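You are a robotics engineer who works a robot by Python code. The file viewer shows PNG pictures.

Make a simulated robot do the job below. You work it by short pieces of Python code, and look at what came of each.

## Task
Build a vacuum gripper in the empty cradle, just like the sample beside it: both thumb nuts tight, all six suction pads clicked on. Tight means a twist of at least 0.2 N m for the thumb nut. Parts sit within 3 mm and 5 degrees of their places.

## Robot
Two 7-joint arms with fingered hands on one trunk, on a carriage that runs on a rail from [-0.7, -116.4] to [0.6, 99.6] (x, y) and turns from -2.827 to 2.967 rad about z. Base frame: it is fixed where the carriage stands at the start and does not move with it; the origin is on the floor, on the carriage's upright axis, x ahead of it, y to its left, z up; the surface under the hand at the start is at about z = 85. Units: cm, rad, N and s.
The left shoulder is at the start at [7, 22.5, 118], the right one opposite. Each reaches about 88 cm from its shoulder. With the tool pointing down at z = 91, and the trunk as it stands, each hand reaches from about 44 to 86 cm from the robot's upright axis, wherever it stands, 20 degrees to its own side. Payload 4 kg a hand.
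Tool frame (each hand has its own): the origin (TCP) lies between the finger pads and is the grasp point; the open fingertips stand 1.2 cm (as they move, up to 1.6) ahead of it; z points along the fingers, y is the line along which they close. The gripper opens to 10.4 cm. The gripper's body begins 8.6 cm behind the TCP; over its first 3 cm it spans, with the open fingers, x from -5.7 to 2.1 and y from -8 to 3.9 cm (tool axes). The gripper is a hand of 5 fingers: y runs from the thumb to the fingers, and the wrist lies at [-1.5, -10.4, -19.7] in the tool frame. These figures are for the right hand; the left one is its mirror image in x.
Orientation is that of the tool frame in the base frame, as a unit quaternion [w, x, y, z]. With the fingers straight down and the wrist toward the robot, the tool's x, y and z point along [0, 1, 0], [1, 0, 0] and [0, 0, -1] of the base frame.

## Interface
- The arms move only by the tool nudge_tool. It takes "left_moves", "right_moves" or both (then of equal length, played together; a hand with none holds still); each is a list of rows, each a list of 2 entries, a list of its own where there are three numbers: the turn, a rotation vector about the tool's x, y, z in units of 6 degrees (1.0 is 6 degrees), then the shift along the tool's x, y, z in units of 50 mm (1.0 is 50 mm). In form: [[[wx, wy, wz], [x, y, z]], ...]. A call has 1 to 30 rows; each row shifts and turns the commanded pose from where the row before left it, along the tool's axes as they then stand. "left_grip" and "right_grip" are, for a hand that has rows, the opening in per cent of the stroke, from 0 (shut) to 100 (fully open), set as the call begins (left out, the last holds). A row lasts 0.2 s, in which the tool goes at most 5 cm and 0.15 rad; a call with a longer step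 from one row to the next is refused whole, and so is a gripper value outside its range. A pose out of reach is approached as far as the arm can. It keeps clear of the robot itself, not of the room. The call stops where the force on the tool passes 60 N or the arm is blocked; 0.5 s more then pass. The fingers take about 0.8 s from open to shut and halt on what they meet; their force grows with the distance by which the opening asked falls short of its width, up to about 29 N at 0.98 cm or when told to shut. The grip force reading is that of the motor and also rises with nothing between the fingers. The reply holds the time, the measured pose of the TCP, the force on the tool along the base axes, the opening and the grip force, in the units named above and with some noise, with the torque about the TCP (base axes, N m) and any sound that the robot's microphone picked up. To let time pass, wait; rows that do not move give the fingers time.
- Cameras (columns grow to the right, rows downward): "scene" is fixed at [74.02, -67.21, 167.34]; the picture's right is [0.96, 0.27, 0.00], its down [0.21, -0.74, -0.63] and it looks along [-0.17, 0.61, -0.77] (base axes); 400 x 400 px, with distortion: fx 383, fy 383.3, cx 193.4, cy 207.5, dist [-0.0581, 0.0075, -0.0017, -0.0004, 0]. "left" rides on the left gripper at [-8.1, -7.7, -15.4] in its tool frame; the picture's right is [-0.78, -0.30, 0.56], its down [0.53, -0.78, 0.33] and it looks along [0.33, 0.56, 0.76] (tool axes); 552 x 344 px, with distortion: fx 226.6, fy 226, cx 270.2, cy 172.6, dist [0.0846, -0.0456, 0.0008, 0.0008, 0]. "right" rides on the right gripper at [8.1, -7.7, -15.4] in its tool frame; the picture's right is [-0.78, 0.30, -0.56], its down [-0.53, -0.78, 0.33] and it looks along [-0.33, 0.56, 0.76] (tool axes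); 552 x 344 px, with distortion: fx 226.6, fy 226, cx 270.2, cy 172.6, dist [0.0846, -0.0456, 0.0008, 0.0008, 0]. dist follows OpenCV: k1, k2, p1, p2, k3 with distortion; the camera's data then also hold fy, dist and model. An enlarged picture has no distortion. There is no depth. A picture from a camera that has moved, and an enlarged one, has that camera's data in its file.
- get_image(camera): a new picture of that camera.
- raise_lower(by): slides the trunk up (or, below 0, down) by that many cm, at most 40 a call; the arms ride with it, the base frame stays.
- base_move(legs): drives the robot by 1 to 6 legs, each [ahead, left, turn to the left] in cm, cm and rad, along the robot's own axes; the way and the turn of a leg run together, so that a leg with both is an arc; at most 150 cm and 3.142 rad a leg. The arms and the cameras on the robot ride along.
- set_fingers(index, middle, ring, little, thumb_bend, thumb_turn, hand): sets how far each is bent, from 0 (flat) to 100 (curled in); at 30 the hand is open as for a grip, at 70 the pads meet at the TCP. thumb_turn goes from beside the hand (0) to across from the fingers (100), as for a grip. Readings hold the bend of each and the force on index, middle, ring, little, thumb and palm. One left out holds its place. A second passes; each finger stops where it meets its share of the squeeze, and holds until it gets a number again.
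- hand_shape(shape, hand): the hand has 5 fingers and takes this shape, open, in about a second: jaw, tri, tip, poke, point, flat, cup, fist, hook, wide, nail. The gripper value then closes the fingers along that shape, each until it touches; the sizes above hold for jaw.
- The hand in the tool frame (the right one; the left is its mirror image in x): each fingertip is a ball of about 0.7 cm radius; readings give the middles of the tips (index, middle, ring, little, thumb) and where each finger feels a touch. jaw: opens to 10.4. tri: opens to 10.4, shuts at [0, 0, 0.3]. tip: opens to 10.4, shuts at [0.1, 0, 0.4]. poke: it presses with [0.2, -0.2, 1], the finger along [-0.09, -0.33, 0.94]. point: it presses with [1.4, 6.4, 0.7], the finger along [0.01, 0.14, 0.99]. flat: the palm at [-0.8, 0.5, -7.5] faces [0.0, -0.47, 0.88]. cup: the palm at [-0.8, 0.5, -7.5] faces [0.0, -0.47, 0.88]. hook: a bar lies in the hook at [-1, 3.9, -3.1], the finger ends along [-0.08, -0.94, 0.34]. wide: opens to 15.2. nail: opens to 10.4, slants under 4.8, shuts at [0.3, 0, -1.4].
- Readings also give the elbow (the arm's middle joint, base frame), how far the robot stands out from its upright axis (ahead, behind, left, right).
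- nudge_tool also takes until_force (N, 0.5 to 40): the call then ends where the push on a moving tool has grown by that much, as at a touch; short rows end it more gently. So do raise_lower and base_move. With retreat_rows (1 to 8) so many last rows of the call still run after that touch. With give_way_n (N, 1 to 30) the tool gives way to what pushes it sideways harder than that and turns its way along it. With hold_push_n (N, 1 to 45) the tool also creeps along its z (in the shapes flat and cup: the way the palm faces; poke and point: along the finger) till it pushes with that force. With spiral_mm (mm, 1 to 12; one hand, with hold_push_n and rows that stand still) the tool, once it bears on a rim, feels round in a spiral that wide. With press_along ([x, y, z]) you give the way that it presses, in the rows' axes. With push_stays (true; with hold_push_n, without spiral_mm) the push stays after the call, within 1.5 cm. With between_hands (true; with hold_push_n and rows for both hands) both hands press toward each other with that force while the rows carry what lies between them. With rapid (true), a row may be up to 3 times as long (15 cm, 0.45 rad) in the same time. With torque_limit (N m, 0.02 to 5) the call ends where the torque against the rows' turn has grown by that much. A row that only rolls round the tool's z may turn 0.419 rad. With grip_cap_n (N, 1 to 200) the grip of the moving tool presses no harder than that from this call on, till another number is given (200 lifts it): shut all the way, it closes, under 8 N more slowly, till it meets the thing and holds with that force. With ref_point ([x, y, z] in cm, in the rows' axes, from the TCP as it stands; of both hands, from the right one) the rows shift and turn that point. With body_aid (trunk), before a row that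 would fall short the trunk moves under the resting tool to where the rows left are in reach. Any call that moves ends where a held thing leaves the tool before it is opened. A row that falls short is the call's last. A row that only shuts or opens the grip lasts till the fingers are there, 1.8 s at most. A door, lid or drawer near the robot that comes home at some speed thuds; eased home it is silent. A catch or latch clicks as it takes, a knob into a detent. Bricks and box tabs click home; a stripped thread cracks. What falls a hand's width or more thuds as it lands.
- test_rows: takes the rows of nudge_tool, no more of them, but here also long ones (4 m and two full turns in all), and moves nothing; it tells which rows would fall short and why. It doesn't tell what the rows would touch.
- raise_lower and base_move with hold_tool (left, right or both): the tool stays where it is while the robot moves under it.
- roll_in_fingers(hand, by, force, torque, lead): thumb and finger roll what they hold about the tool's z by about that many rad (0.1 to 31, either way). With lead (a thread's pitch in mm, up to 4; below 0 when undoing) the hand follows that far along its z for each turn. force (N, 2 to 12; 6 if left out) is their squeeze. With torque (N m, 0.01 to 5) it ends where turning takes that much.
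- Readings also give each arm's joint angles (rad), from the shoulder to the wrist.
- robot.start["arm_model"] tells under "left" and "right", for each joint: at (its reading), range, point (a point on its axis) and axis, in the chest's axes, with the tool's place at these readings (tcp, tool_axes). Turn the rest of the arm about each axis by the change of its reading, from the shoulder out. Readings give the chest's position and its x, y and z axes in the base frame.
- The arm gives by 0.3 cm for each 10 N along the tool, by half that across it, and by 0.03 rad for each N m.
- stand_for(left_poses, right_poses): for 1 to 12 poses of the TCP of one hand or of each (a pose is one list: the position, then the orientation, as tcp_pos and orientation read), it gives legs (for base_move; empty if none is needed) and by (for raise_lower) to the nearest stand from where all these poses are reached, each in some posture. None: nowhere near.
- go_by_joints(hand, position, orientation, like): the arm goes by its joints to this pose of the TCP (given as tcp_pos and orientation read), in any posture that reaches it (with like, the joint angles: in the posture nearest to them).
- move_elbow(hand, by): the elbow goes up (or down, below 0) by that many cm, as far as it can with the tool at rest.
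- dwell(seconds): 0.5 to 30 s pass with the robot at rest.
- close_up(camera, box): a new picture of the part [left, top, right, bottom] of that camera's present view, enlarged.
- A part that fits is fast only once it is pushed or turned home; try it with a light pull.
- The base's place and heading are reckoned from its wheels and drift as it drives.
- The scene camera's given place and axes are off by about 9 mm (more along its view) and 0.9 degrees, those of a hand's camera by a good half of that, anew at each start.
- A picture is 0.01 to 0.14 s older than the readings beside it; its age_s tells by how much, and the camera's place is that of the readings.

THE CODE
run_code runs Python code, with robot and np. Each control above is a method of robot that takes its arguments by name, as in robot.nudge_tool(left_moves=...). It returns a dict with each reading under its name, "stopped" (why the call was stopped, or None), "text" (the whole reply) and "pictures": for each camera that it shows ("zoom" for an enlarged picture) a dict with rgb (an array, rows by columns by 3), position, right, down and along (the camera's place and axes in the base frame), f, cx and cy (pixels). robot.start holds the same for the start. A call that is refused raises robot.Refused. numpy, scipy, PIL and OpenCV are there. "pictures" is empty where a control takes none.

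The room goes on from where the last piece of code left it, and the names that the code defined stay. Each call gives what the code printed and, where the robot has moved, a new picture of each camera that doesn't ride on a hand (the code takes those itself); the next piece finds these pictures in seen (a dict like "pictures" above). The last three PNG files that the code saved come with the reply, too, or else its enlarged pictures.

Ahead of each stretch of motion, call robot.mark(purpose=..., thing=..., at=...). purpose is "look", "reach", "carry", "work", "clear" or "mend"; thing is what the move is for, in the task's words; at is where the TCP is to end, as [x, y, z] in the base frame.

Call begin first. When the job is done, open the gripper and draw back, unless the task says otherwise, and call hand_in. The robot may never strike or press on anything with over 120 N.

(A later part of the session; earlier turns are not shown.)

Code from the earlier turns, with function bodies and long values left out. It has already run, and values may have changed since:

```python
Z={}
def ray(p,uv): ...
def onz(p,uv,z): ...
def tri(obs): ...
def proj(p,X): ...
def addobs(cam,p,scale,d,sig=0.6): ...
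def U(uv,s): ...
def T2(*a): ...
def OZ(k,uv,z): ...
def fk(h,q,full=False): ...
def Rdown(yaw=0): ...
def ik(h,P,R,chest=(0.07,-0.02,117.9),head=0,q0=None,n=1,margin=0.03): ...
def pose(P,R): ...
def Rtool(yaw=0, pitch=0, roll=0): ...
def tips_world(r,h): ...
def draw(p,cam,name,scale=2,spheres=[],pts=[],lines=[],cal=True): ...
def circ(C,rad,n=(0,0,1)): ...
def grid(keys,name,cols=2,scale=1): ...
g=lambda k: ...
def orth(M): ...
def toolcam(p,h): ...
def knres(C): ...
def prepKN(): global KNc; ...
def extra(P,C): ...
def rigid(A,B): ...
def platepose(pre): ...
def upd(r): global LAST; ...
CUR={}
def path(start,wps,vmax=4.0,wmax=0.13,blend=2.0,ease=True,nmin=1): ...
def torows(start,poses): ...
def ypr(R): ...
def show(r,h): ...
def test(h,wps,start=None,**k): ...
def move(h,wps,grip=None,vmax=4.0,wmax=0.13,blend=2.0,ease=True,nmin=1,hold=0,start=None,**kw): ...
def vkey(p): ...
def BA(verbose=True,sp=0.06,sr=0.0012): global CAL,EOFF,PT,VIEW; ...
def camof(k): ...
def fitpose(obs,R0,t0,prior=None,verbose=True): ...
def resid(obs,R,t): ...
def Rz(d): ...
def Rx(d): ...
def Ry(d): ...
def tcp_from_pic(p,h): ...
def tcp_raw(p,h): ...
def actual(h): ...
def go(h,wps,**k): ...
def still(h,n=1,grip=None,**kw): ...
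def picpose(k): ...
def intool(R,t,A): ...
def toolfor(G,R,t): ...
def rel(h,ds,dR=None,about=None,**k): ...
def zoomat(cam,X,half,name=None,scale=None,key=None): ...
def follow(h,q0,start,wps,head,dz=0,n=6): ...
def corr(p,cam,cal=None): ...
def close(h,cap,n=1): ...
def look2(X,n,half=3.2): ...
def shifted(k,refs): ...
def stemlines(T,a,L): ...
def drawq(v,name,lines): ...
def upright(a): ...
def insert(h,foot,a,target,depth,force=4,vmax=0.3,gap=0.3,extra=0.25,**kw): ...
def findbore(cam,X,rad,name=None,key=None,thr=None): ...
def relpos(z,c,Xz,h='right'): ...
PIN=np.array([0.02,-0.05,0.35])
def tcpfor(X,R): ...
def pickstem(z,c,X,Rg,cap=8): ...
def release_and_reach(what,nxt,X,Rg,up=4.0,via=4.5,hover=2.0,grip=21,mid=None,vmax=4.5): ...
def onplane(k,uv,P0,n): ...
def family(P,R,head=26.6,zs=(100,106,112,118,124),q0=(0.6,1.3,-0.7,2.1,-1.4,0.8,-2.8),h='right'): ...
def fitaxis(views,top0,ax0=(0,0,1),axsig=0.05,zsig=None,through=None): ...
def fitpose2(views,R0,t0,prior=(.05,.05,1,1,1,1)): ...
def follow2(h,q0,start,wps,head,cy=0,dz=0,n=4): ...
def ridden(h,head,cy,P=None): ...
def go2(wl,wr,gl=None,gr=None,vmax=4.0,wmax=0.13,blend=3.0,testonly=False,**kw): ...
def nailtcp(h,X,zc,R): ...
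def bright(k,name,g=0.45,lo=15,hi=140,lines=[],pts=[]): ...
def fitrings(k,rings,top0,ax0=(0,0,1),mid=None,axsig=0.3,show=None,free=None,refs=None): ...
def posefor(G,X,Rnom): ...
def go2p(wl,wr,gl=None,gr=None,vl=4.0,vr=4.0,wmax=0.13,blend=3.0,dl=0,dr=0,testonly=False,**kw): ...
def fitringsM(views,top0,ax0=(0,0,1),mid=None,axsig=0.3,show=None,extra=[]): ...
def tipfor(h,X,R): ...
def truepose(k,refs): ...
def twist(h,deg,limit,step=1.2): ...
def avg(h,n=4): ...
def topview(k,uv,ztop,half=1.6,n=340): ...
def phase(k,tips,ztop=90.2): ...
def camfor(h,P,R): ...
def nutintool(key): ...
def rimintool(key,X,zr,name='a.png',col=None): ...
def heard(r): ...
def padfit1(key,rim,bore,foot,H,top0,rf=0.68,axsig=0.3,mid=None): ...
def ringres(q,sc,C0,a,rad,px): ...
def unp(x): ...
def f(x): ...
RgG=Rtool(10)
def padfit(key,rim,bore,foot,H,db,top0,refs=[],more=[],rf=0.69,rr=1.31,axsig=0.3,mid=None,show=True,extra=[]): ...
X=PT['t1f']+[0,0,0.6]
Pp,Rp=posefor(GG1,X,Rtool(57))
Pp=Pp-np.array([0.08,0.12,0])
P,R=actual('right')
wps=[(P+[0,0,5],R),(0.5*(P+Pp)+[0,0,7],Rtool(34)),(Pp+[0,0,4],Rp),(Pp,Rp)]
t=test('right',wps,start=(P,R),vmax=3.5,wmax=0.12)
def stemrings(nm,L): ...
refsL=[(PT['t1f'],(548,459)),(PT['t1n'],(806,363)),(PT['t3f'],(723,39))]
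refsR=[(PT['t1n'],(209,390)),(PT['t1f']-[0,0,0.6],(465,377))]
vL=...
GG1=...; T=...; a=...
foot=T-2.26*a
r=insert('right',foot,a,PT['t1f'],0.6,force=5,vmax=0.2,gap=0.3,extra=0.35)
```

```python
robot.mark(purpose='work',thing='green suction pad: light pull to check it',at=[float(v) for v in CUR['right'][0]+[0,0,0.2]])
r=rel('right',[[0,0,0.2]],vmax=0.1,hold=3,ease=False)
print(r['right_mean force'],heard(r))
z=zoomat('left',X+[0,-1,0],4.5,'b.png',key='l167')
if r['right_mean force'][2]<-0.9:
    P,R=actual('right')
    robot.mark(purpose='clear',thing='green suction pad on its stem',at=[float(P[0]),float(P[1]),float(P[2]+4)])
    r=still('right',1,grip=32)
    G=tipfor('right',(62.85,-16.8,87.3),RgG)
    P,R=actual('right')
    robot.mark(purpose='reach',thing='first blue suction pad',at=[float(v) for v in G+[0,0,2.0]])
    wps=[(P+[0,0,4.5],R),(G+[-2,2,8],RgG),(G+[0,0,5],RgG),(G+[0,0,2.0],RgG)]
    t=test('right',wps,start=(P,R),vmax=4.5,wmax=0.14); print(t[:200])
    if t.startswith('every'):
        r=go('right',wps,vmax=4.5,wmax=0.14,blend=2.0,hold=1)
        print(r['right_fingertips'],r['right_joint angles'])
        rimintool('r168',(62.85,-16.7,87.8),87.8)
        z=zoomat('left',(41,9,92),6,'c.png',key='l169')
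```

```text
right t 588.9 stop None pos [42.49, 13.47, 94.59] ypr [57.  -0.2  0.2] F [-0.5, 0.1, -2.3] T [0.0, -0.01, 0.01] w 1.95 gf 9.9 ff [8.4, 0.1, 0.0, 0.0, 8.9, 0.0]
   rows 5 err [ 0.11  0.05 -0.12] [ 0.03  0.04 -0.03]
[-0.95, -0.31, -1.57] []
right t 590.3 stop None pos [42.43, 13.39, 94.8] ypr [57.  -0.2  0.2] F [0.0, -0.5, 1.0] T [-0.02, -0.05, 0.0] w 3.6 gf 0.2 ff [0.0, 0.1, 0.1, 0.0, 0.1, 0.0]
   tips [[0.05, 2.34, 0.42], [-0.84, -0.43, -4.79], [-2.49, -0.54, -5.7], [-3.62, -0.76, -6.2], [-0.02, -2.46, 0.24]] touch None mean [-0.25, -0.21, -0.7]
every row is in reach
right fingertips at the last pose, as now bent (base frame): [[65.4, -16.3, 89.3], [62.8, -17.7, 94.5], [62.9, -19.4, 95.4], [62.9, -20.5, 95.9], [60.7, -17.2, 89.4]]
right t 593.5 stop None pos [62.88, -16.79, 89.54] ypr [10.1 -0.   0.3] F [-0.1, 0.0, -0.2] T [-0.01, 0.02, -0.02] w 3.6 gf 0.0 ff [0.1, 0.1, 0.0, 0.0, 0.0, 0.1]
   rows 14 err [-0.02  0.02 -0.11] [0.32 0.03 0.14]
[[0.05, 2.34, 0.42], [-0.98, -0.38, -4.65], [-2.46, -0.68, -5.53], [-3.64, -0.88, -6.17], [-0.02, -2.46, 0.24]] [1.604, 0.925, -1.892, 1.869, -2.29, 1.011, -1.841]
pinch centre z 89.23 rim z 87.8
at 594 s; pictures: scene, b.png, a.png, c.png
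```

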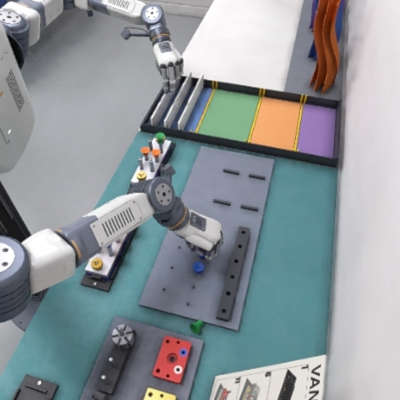

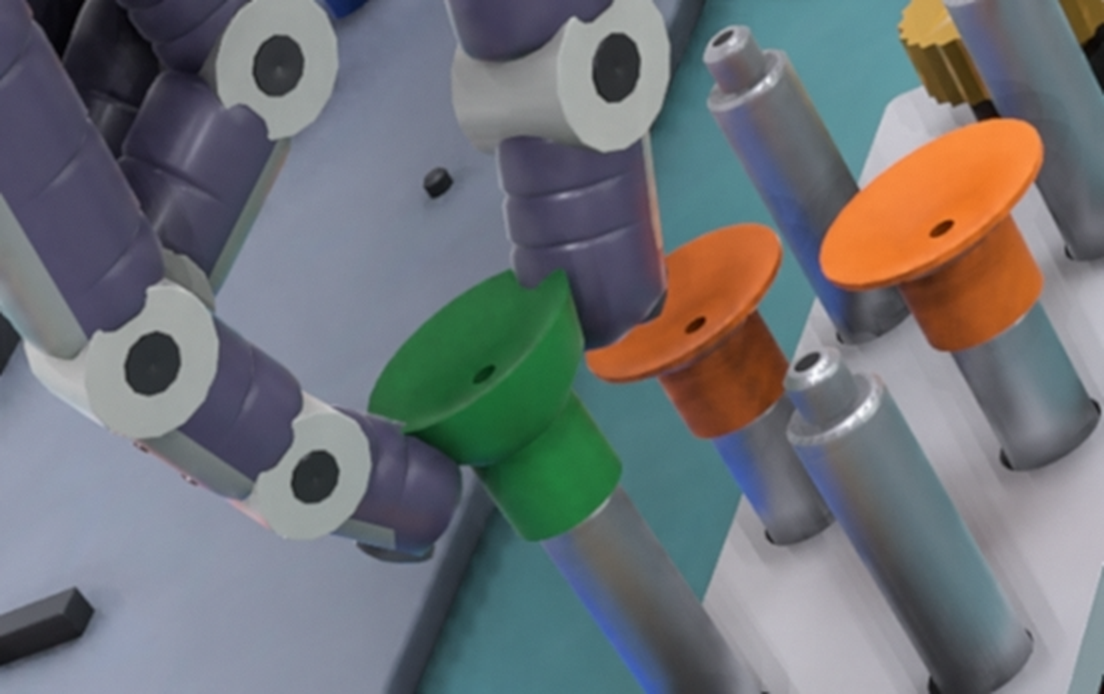

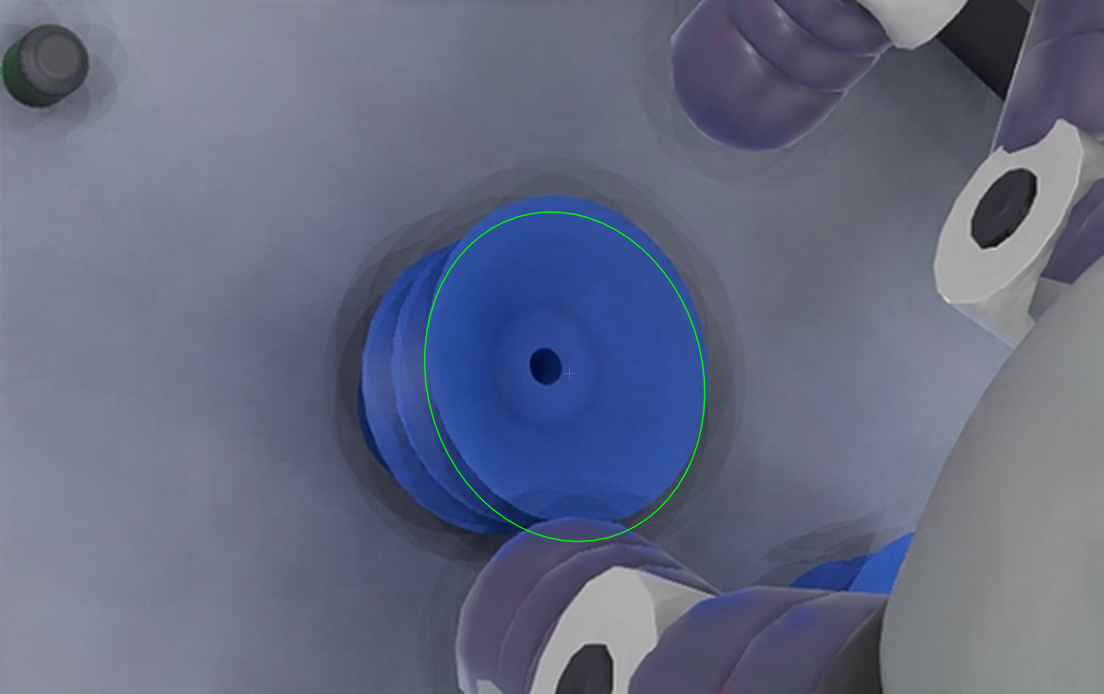

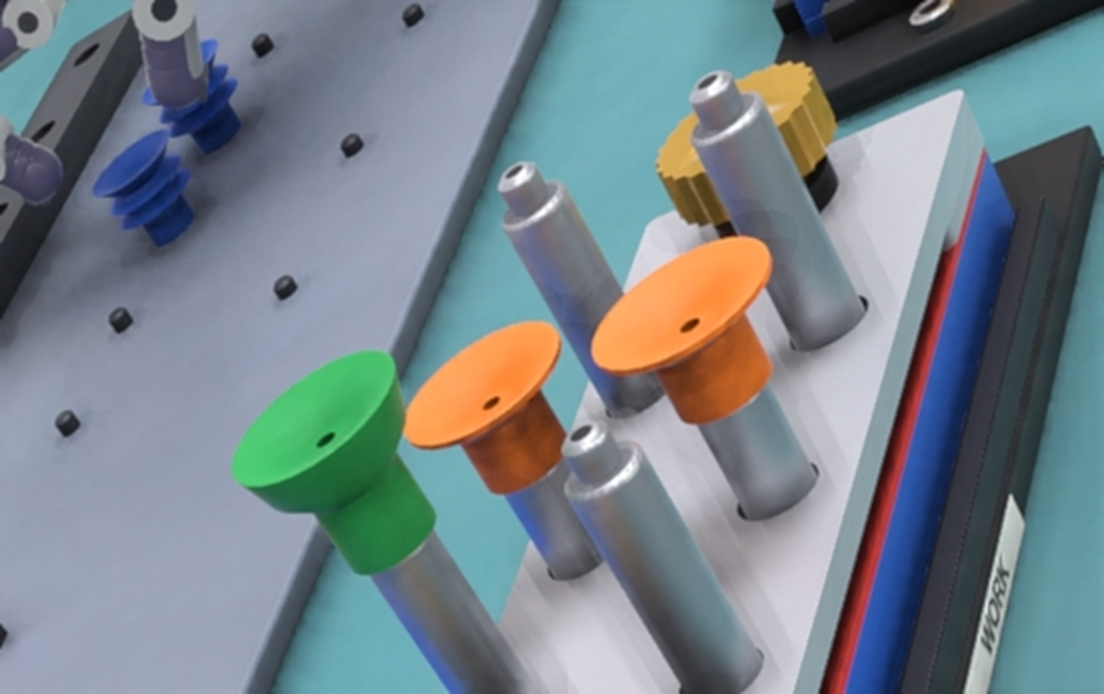

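```python
z=Z['r168']; A=actual('right')
c1=relpos(z,U((571,357),2),87.85); c2=relpos(z,U((546,366),2),87.47); pc=A[0]+A[1]@PIN
print(c1,c2,pc)
d=np.r_[0.5*(c1+c2)[:2],87.35]-pc
robot.mark(purpose='reach',thing='first blue suction pad',at=[float(v) for v in A[0]+d])
r=rel('right',[d*[1,1,0.35],d],vmax=0.6,until_force=3,blend=0.3)
A=actual('right'); print(A[0]+A[1]@PIN, r.get('right_touch'))
if not r['stopped']:
    r=close('right',10)
z=zoomat('right',CUR['right'][0],3,'a.png',key='r170')
z=zoomat('left',(62.8,-16.7,87.5),4,'b.png',key='l171')
```

```text
[ 62.891 -16.773  87.859] [ 62.888 -16.772  87.479] [ 62.807 -16.848  89.221]
right t 594.9 stop None pos [63.11, -16.76, 87.83] ypr [10.1 -0.1  0.2] F [0.1, 0.3, 0.0] T [-0.02, -0.01, 0.0] w 3.6 gf 0.1 ff [0.0, 0.0, 0.0, 0.0, 0.0, 0.0]
   rows 5 err [0.17 0.02 0.13] [-0.04 -0.08 -0.01]
[ 63.012 -16.83   87.352] None
right t 596.0 stop None pos [63.24, -16.73, 87.81] ypr [10.1 -0.   0.3] F [0.4, -0.4, -0.7] T [0.01, 0.02, -0.01] w 2.37 gf 9.8 ff [7.4, 0.0, 0.0, 0.1, 7.8, 0.0]
   tips [[0.01, 1.43, 0.25], [-0.91, -0.46, -4.98], [-2.44, -0.74, -5.82], [-3.62, -0.92, -6.37], [0.0, -1.87, 0.34]] touch [[0.0, 1.08, 0.22], None, None, None, [0.17, -1.35, 0.28]] mean [0.2, -0.09, 0.26]
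at 596 s; pictures: scene, a.png, b.png
```

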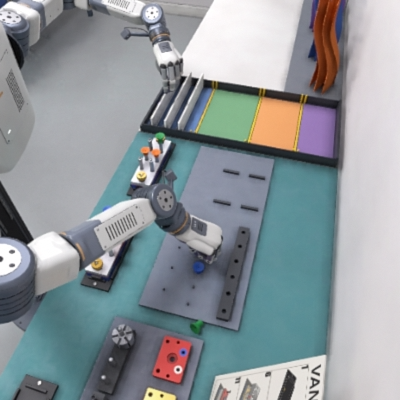

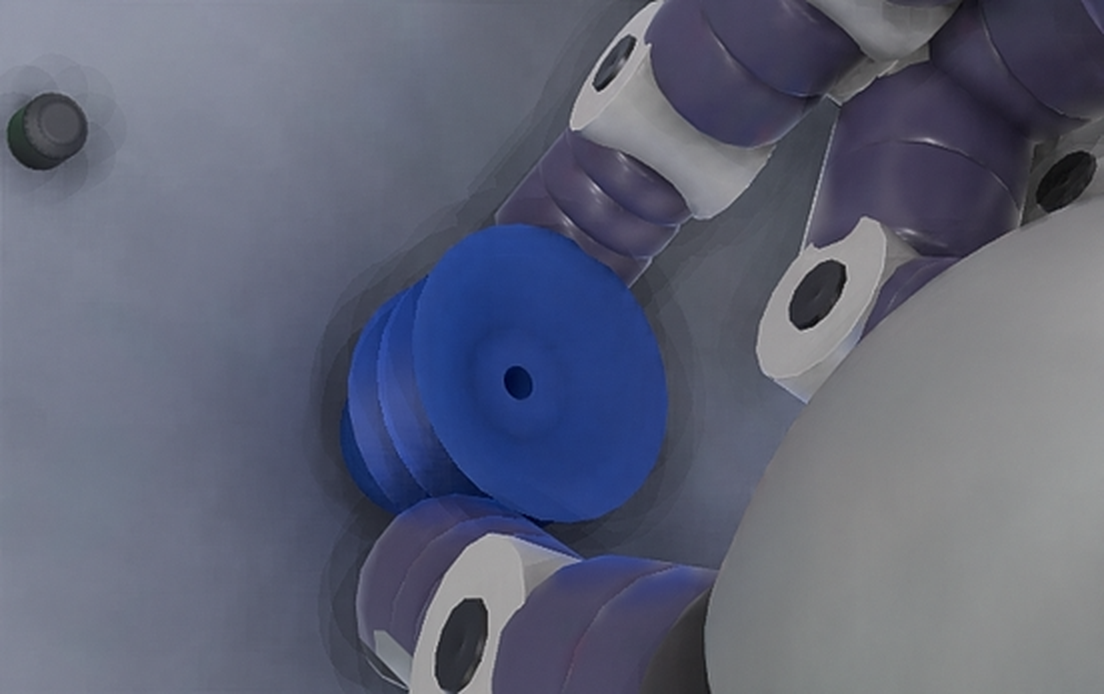

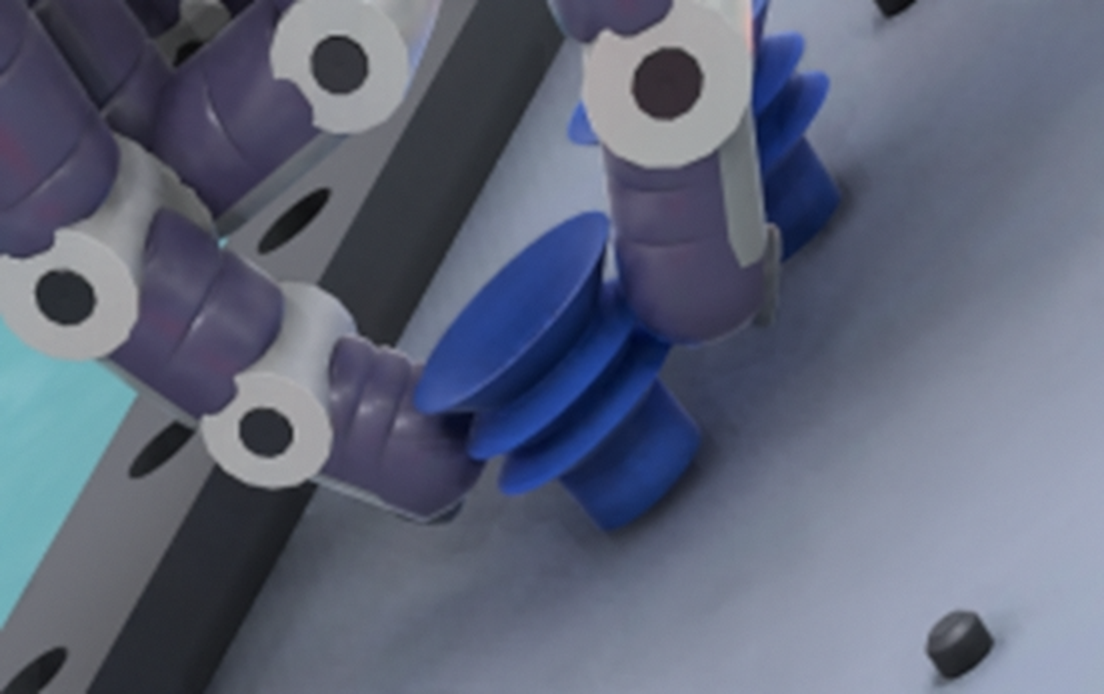

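```python
P,R=picpose('r170')
T,a,GB1=padfit('r170',[(412,340),(420,288),(445,250),(480,229),(520,224),(570,238),(625,285),(655,335),(668,400),(657,460),(625,502),(570,522),(520,511),(465,475),(425,410)],(518,382),[(341,435),(348,402),(348,470)],2.26,0.38,(63,-16.8,88),mid=(P+R@np.array([0.06,-0.13,0.25]),0.55,np.array([0.04,0.04,1.0])),show=False)
tilt=np.degrees(np.arccos(-GB1[1][2])); print(tilt)
if tilt<9:
    X=PT['t1n']+[0,0,0.6]
    Pp,Rp=posefor(GB1,X,Rtool(57)); print(Pp,ypr(Rp))
    P,R=actual('right')
    robot.mark(purpose='carry',thing='blue suction pad onto the near long stem of the +y row',at=[float(v) for v in Pp-[0,0,1.2]])
    wps=[(P+[0,0,5.5],R),(0.5*(P+Pp)+[0,0,8.5],Rtool(34)),(Pp+[0,0,5],Rp),(Pp,Rp)]
    t=test('right',wps,start=(P,R),vmax=3.5,wmax=0.12); print(t[:300])
    if t.startswith('every'):
        r=go('right',wps,vmax=3.5,wmax=0.12,blend=1.8,hold=1)
        print(r['right_fingertips'],r['right_touch'],r['right_joint angles'])
        z=zoomat('right',X+[0.5,0,0.5],3.5,'a.png',key='r172')
        z=zoomat('left',X+[0.5,-0.5,0],4.5,'b.png',key='l173')
```

```text
top [ 63.005 -16.656  87.869] axis [0.097 0.057 0.994] tilt 6.4 res [-0.5  0.5  0.3 -0.2 -0.1  0.5  0.3  0.9  0.4  0.  -0.3  0.  -0.7  0.9 -0.   0.6  0.1  0.2  0.3  0.7  1.4  3.7 -0.  -0.2 -0.3]
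tool: top [ 0.22   0.009 -0.273] foot [ 0.122 -0.233  1.972] axis [ 0.043  0.107 -0.993]
6.631572137700984
[39.221 13.174 95.668] [56.866 -6.144  2.499]
every row is in reach
right fingertips at the last pose, as now bent (base frame): [[40.0, 14.7, 95.5], [39.7, 12.0, 100.6], [40.8, 10.8, 101.3], [41.6, 10.0, 101.8], [38.2, 11.8, 95.2]]
right t 599.9 stop None pos [39.23, 13.28, 95.57] ypr [56.9 -5.9  2.7] F [0.2, 0.5, -0.4] T [0.02, -0.02, -0.04] w 2.02 gf 9.9 ff [8.1, 0.0, 0.1, 0.1, 8.2, 0.0]
   rows 18 err [ 0.01  0.11 -0.1 ] [-0.09  0.31  0.07]
[[0.09, 1.58, 0.43], [-0.89, -0.21, -5.88], [-2.55, -0.45, -6.5], [-3.71, -0.54, -7.02], [0.12, -1.78, 0.29]] [[0.14, 1.19, 0.35], None, None, None, [0.13, -1.17, 0.36]] [1.639, 0.29, -1.763, 2.066, -2.313, 1.037, -1.834]
at 600 s; pictures: scene, a.png, b.png
```

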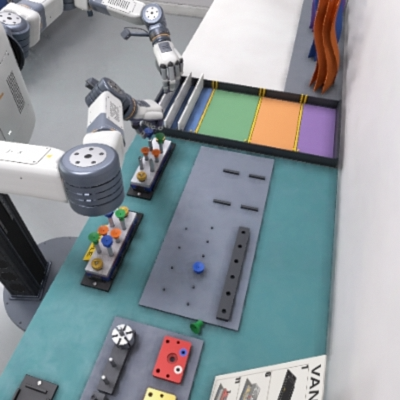

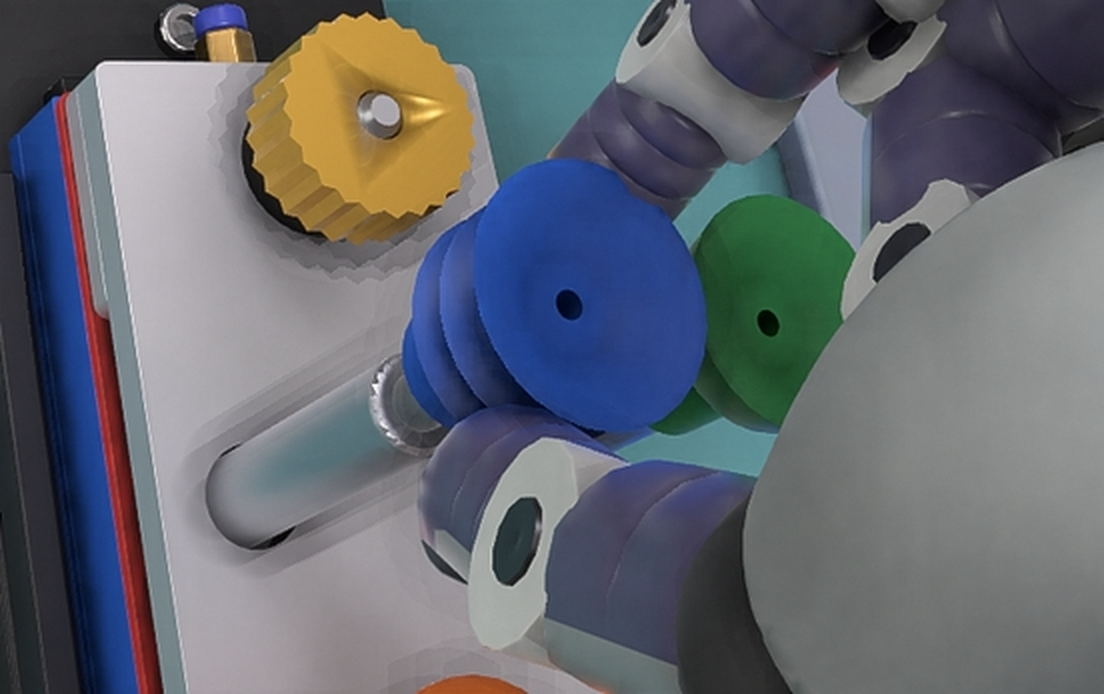

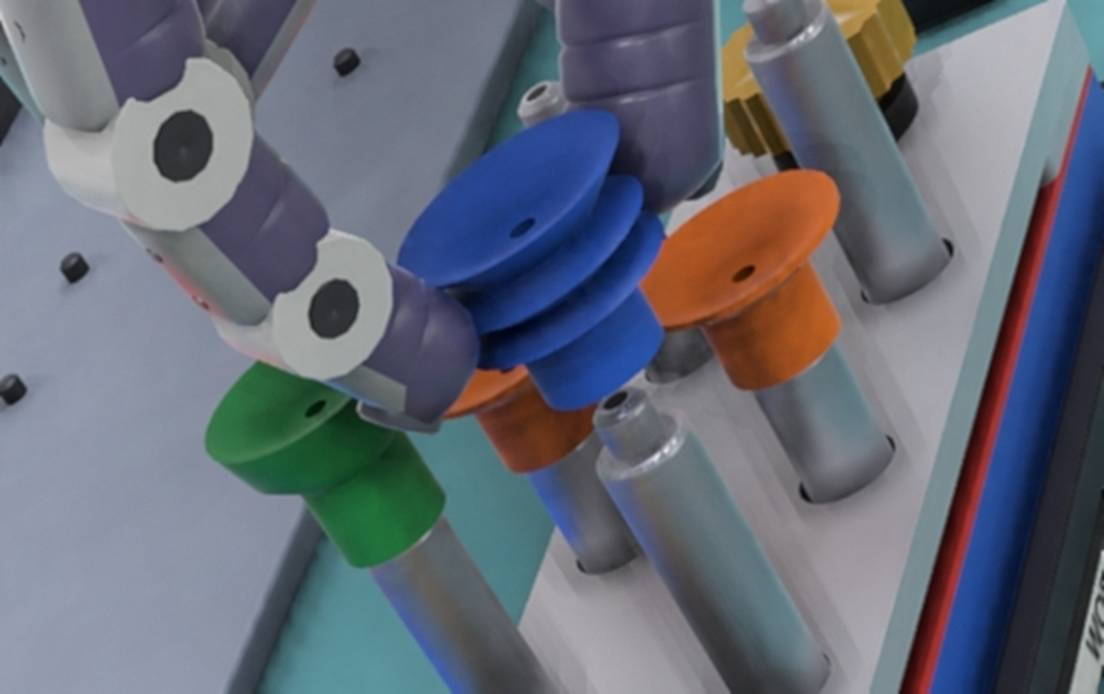

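```python
PT['p1f']=PT['t1f']+[0,0,-0.6+2.26-0.38]
refsL=[(PT['t1n'],(616,399)),(PT['p1f'],(316,408)),(PT['t3f'],(538,94))]
refsR=[(PT['t1n']-[0,0,0.6],(415,402)),(PT['t1n']-[0,0,4.55],(248,493)),(PT['p1f'],(768,322))]
vL=('l173',refsL,[(1.31,0,[(398,258),(410,225),(445,185),(500,143),(555,117),(595,109),(618,125),(605,165),(565,215),(510,260),(450,287),(415,282)]),(0,0.38,[(522,228)]),(0.69,2.26,[(664,335),(652,362),(620,390),(585,408),(558,407)])],1.5)
T,a,GB1=padfit('r172',[(474,255),(482,212),(505,178),(540,161),(575,159),(620,175),(665,215),(695,262),(707,325),(698,380),(670,417),(625,432),(575,421),(520,380),(485,320)],(569,304),[(401,355),(408,325),(408,385),(425,412)],2.26,0.38,X+[0,0,2.26],refs=refsR,more=[vL],extra=stemrings('t1n',4.55))
foot=T-2.26*a; print('foot',foot,foot-PT['t1n'])
```

```text
r172 shift [ 0.183 -0.037 -0.112]
   l173 shift [ 0.01   0.026 -0.049]
top [38.947 13.338 95.91 ] axis [0.029 0.007 1.   ] tilt 1.7 res [-1.5 -0.5 -0.1 -1.3 -1.3 -1.2 -1.3  0.3 -0.4  0.4  0.3 -1.4 -2.9 -2.5 -2.3  0.5  0.4 -0.4 -0.8 -0.8 -0.6 -1.   1.9  1.7  0.7 -0.7 -0.2  1.1  0.
  0.6  1.3 -0.4 -6.9 -1.2  0.4  1.6  3.7  3.3  3.4  0.8 -0.1 -0.1]
   r172 shift [ 0.183 -0.037 -0.112]
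tool: top [ 0.341  0.035 -0.411] foot [ 0.287 -0.245  1.831] axis [ 0.024  0.124 -0.992]
foot [38.882 13.322 93.651] [-0.153  0.052  0.561]
at 600 s; pictures: a.png, b.png
```

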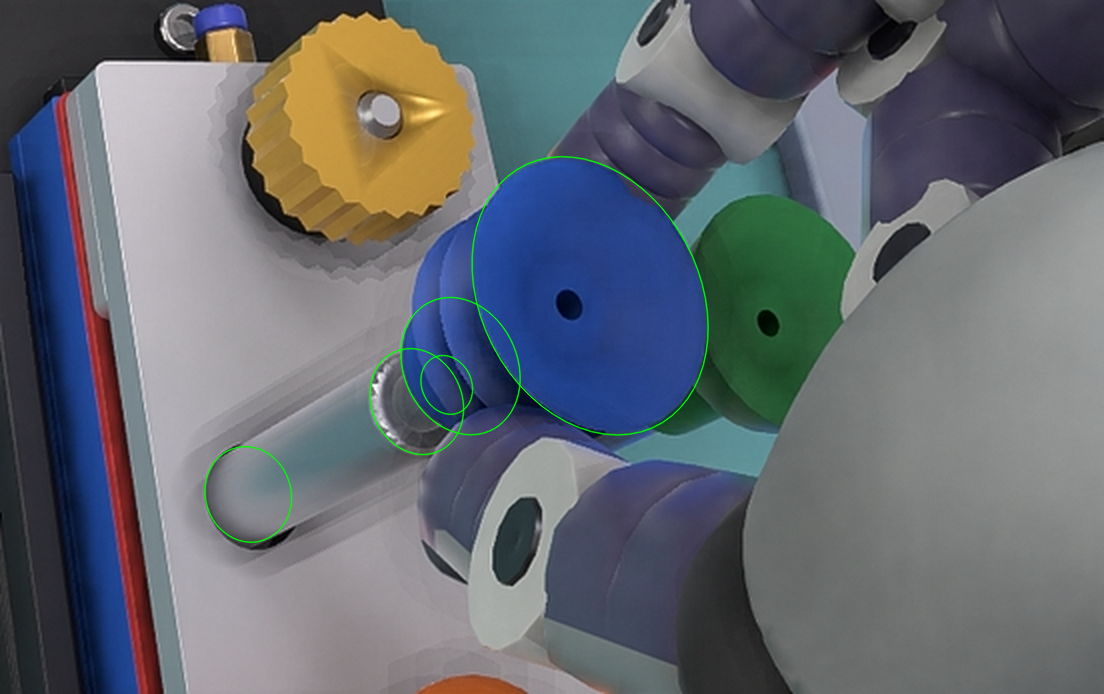

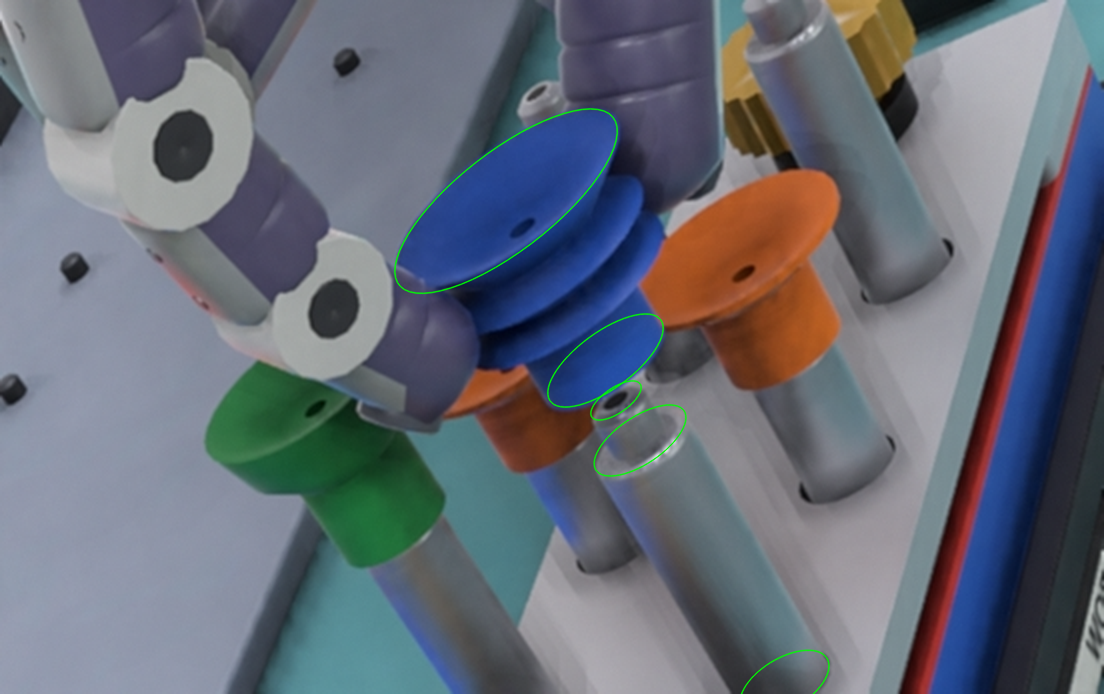

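```python
robot.mark(purpose='work',thing='blue suction pad: press it onto its stem',at=[float(v) for v in CUR['right'][0]+PT['t1n']-foot-[0,0,0.6]])
r=insert('right',foot,a,PT['t1n'],0.6,force=5,vmax=0.2,gap=0.3,extra=0.35)
print(heard(r),r['right_fingertips'])
z=zoomat('right',X+[0.5,0,0.5],3.5,'a.png',key='r174')
z=zoomat('left',X+[0.5,-0.5,0],4.5,'b.png',key='l175')
```

```text
right t 602.5 stop stopped in row 9 (right hand): the force on the tool changed by as much as was asked; the commanded pose now lies on the row's line, as far along as the tool got pos [39.28, 13.25, 94.61] ypr [56.9 -7.4  1.2] F [0.1, -0.2, 1.7] T [0.0, 0.03, -0.02] w 2.02 gf 10.3 ff [8.1, 0.0, 0.0, 0.1, 8.5, 0.1]
   left to the seat 0.05 touch [[0.02, 1.21, 0.3], None, None, None, [0.19, -1.21, 0.25]] ['heard: snap']
['heard: snap'] [[0.09, 1.58, 0.43], [-0.89, -0.21, -5.88], [-2.55, -0.45, -6.5], [-3.71, -0.54, -7.02], [0.12, -1.78, 0.29]]
at 602 s; pictures: scene, a.png, b.png
```

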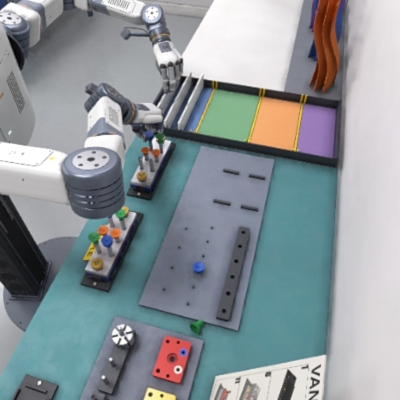

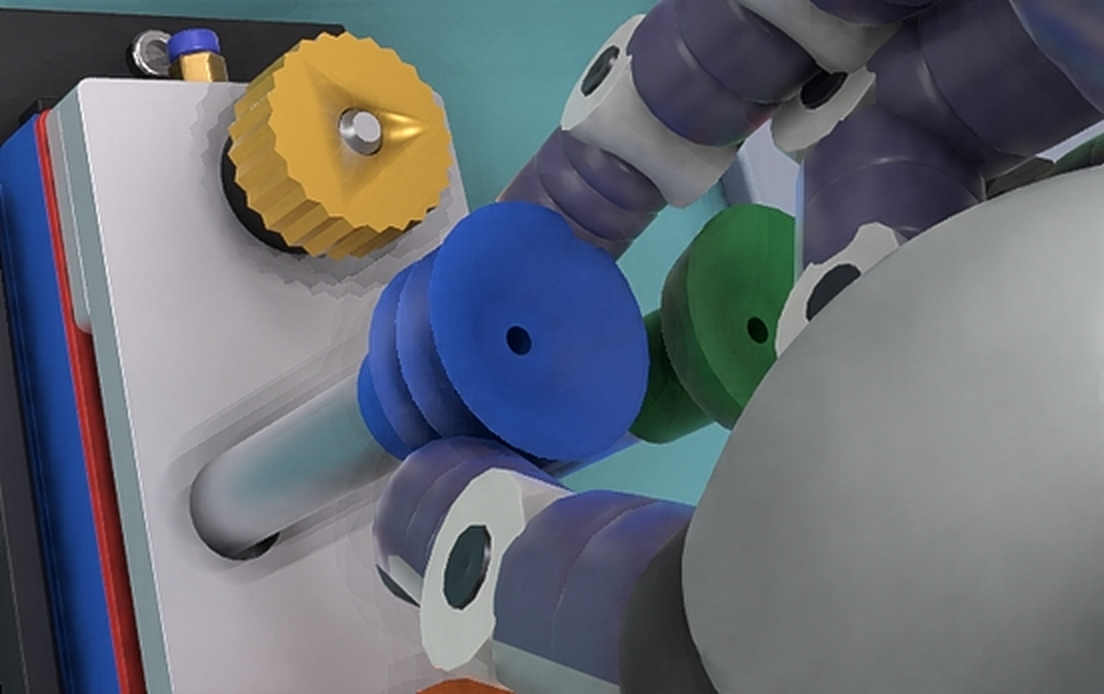

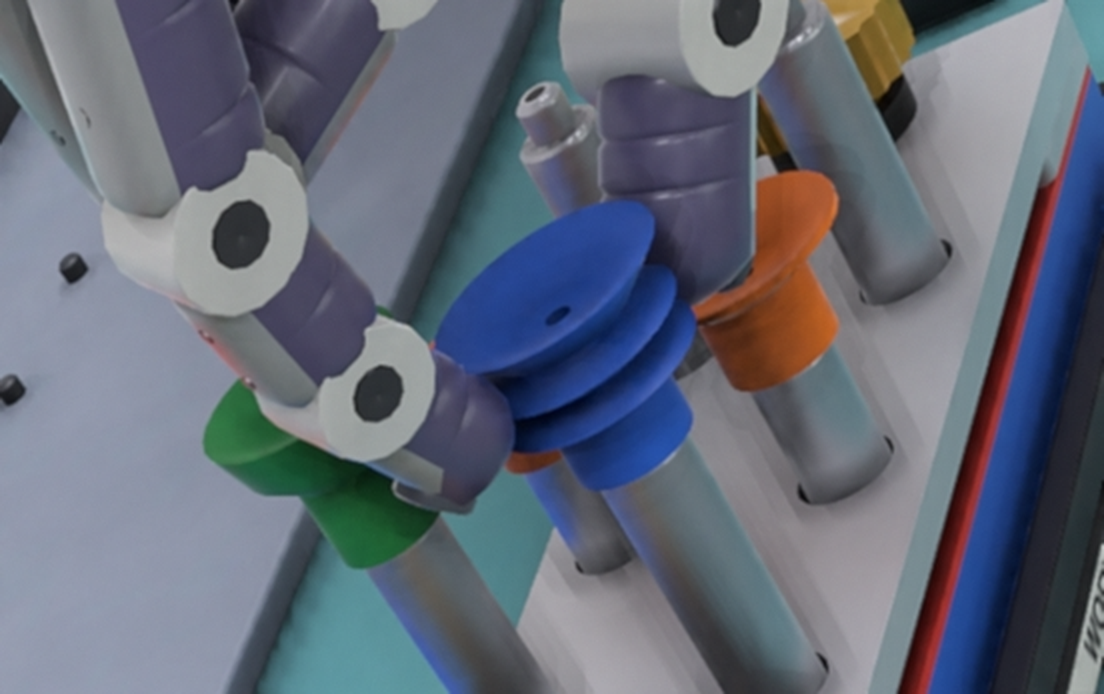

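```python
robot.mark(purpose='work',thing='blue suction pad: light pull to check it',at=[float(v) for v in CUR['right'][0]+[0,0,0.2]])
r=rel('right',[[0,0,0.22]],vmax=0.1,hold=3,ease=False)
print(r['right_mean force'],heard(r))
z=zoomat('left',X+[0.5,-0.5,0],4.5,'b.png',key='l176')
if r['right_mean force'][2]<-0.8:
    P,R=actual('right')
    robot.mark(purpose='clear',thing='blue suction pad on its stem',at=[float(P[0]),float(P[1]),float(P[2]+4)])
    r=still('right',1,grip=32)
    G=tipfor('right',(62.85,-21.2,87.35),RgG)
    P,R=actual('right')
    robot.mark(purpose='reach',thing='second blue suction pad',at=[float(v) for v in G+[0,0,2.0]])
    wps=[(P+[0,0,5],R),(G+[-2,2,8],RgG),(G+[0,0,5],RgG),(G+[0,0,2.0],RgG)]
    t=test('right',wps,start=(P,R),vmax=4.5,wmax=0.14); print(t[:200])
    if t.startswith('every'):
        r=go('right',wps,vmax=4.5,wmax=0.14,blend=2.0,hold=1)
        print(r['right_fingertips'],r['right_joint angles'])
        rimintool('r177',(62.85,-21.15,87.85),87.85)
        z=zoomat('left',(41,9,92),6,'c.png',key='l178')
```

```text
right t 603.7 stop None pos [39.26, 13.31, 94.56] ypr [56.9 -7.4  1.2] F [-0.8, 0.1, -1.7] T [-0.05, 0.05, 0.02] w 1.98 gf 9.6 ff [7.8, 0.0, 0.0, 0.0, 8.3, 0.0]
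   rows 6 err [ 0.06  0.11 -0.14] [-0.02  0.   -0.  ]
[-0.11, -0.89, -1.25] []
right t 605.1 stop None pos [39.33, 13.22, 94.69] ypr [56.9 -7.4  1.2] F [0.4, 0.0, 1.1] T [0.0, 0.02, 0.04] w 3.22 gf 0.1 ff [0.0, 0.0, 0.1, 0.0, 0.1, 0.0]
   tips [[0.01, 2.4, 0.4], [-0.89, -0.27, -4.97], [-2.45, -0.72, -5.78], [-3.62, -0.8, -6.36], [0.07, -2.51, 0.33]] touch None mean [-0.14, 0.03, -0.76]
every row is in reach
right fingertips at the last pose, as now bent (base frame): [[65.4, -20.7, 89.5], [62.9, -22.0, 94.8], [62.7, -23.6, 95.7], [62.8, -24.7, 96.2], [60.5, -21.5, 89.6]]
right t 608.5 stop None pos [63.03, -20.94, 89.75] ypr [10.3  0.1 -0.2] F [-0.1, 0.1, -0.5] T [-0.01, 0.0, -0.03] w 3.22 gf 0.0 ff [0.0, 0.1, 0.0, 0.1, 0.0, 0.0]
   rows 15 err [0.13 0.27 0.05] [-0.25  0.06  0.3 ]
[[0.01, 2.4, 0.4], [-0.86, -0.29, -4.78], [-2.49, -0.67, -5.6], [-3.61, -0.81, -6.22], [0.07, -2.51, 0.33]] [1.602, 1.033, -1.878, 1.887, -2.264, 0.979, -1.944]
pinch centre z 89.4 rim z 87.85
at 609 s; pictures: scene, b.png, a.png, c.png
```

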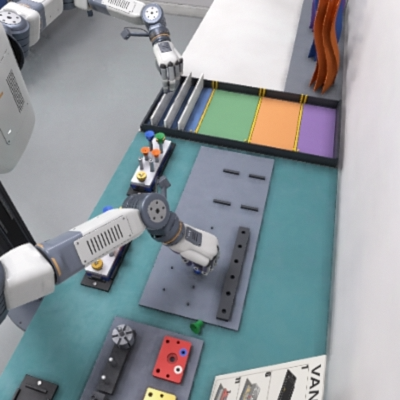

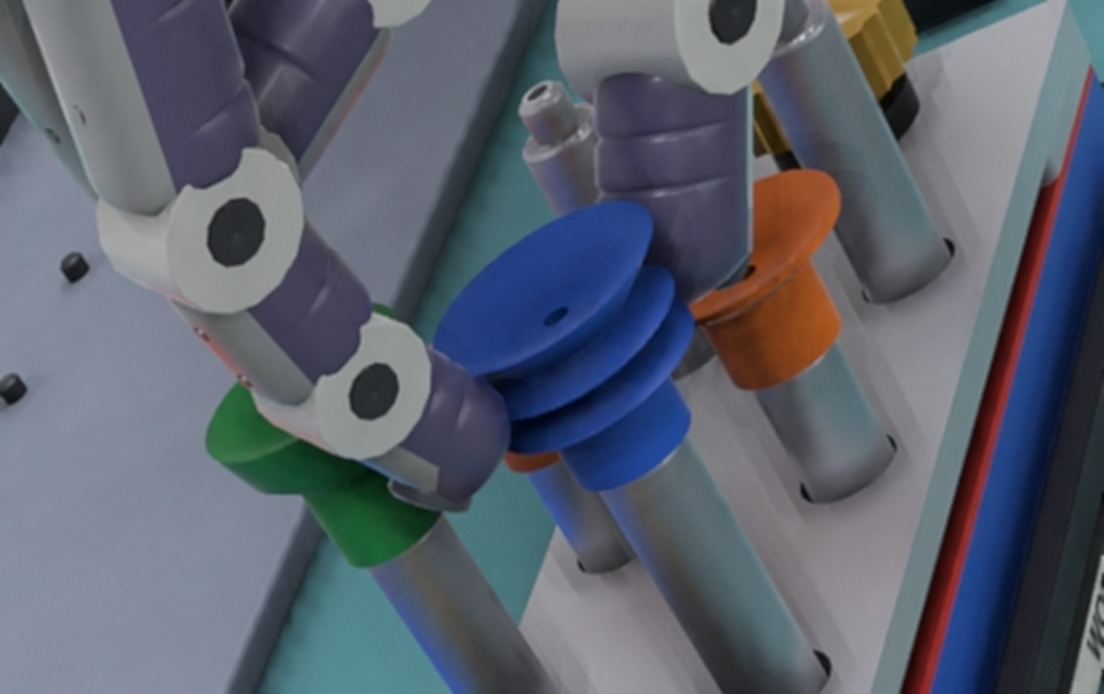

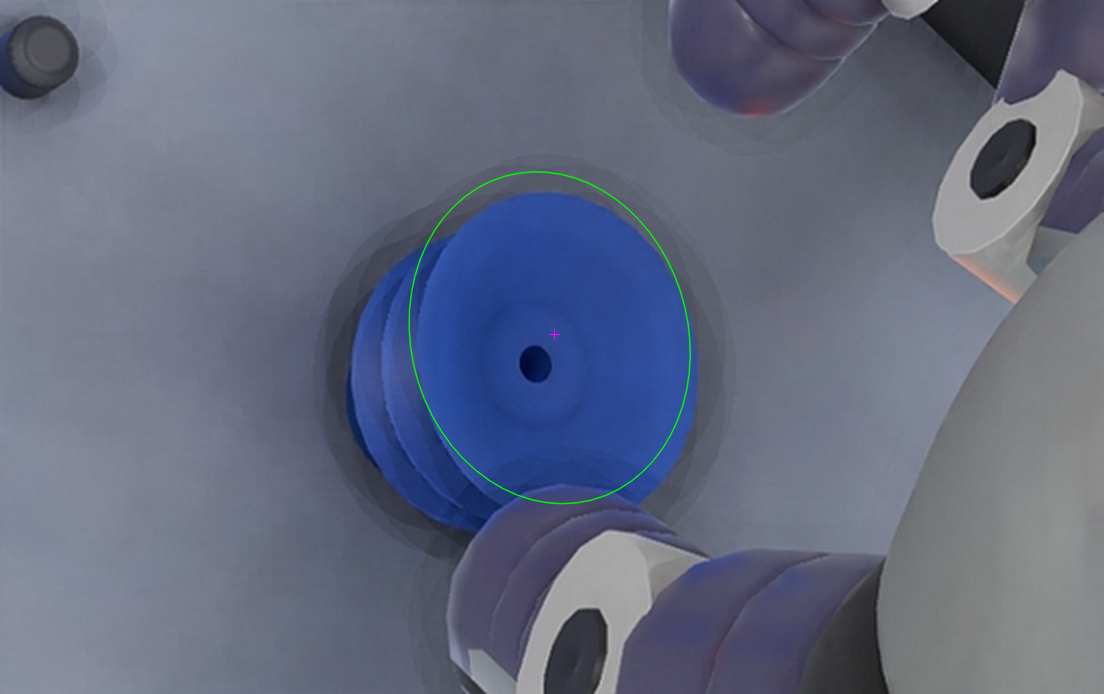

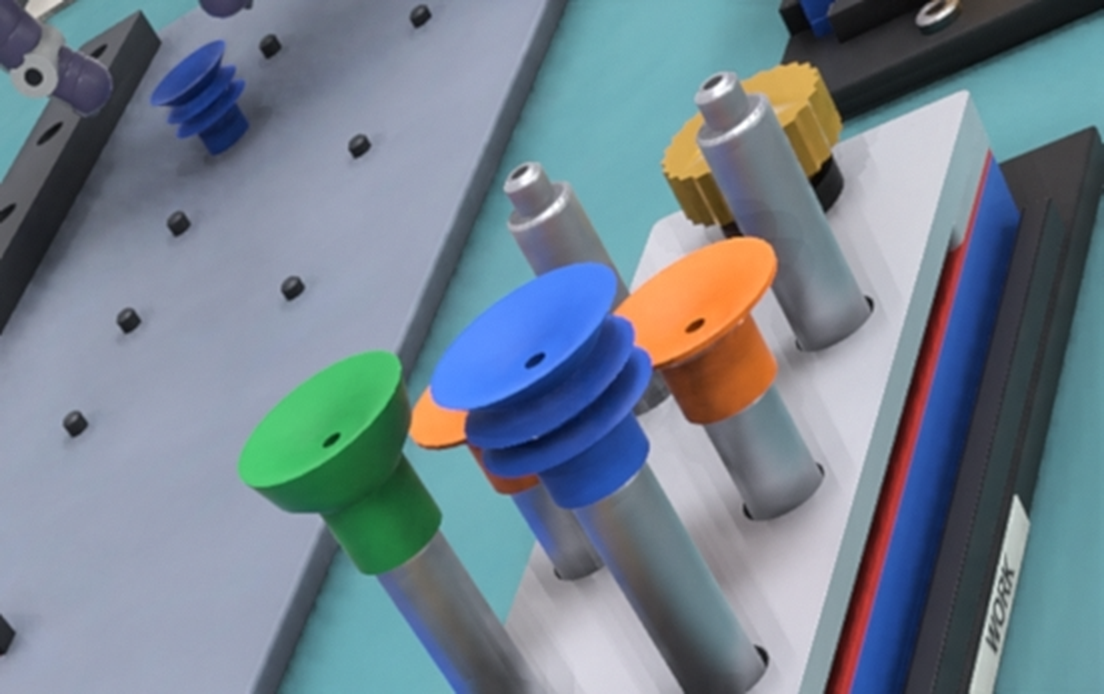

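```python
z=Z['r177']; A=actual('right')
c1=relpos(z,U((562,355),2),87.85); c2=relpos(z,U((535,363),2),87.47); pc=A[0]+A[1]@PIN
print(c1,c2,pc)
d=np.r_[0.5*(c1+c2)[:2],87.35]-pc
robot.mark(purpose='reach',thing='second blue suction pad',at=[float(v) for v in A[0]+d])
r=rel('right',[d*[1,1,0.35],d],vmax=0.6,until_force=3,blend=0.3)
A=actual('right'); print(A[0]+A[1]@PIN, r.get('right_touch'))
if not r['stopped']:
    r=close('right',10)
z=zoomat('right',CUR['right'][0],3,'a.png',key='r179')
z=zoomat('left',(62.8,-21.2,87.5),4,'b.png',key='l180')
```

```text
[ 62.878 -21.147  87.851] [ 62.866 -21.134  87.471] [ 62.972 -20.998  89.402]
right t 609.9 stop None pos [62.86, -21.06, 87.89] ypr [10.3  0.1 -0.2] F [-0.4, -0.1, -0.1] T [-0.02, 0.03, 0.0] w 3.22 gf 0.1 ff [0.0, 0.0, 0.1, 0.0, 0.1, 0.0]
   rows 5 err [-0.07  0.09  0.19] [ 0.02 -0.04 -0.01]
[ 62.795 -21.146  87.465] None
right t 611.3 stop None pos [62.88, -21.06, 87.91] ypr [10.3  0.1 -0.2] F [0.1, 0.8, -0.6] T [0.0, 0.0, -0.02] w 1.89 gf 9.9 ff [9.2, 0.1, 0.0, 0.0, 9.0, 0.0]
   tips [[0.07, 1.51, 0.4], [-0.88, -0.23, -5.29], [-2.51, -0.7, -6.05], [-3.61, -0.67, -6.56], [0.01, -1.92, 0.3]] touch [[-0.03, 1.04, 0.39], None, None, None, [0.18, -1.32, 0.23]] mean [0.11, -0.05, 0.15]
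at 611 s; pictures: scene, a.png, b.png
```

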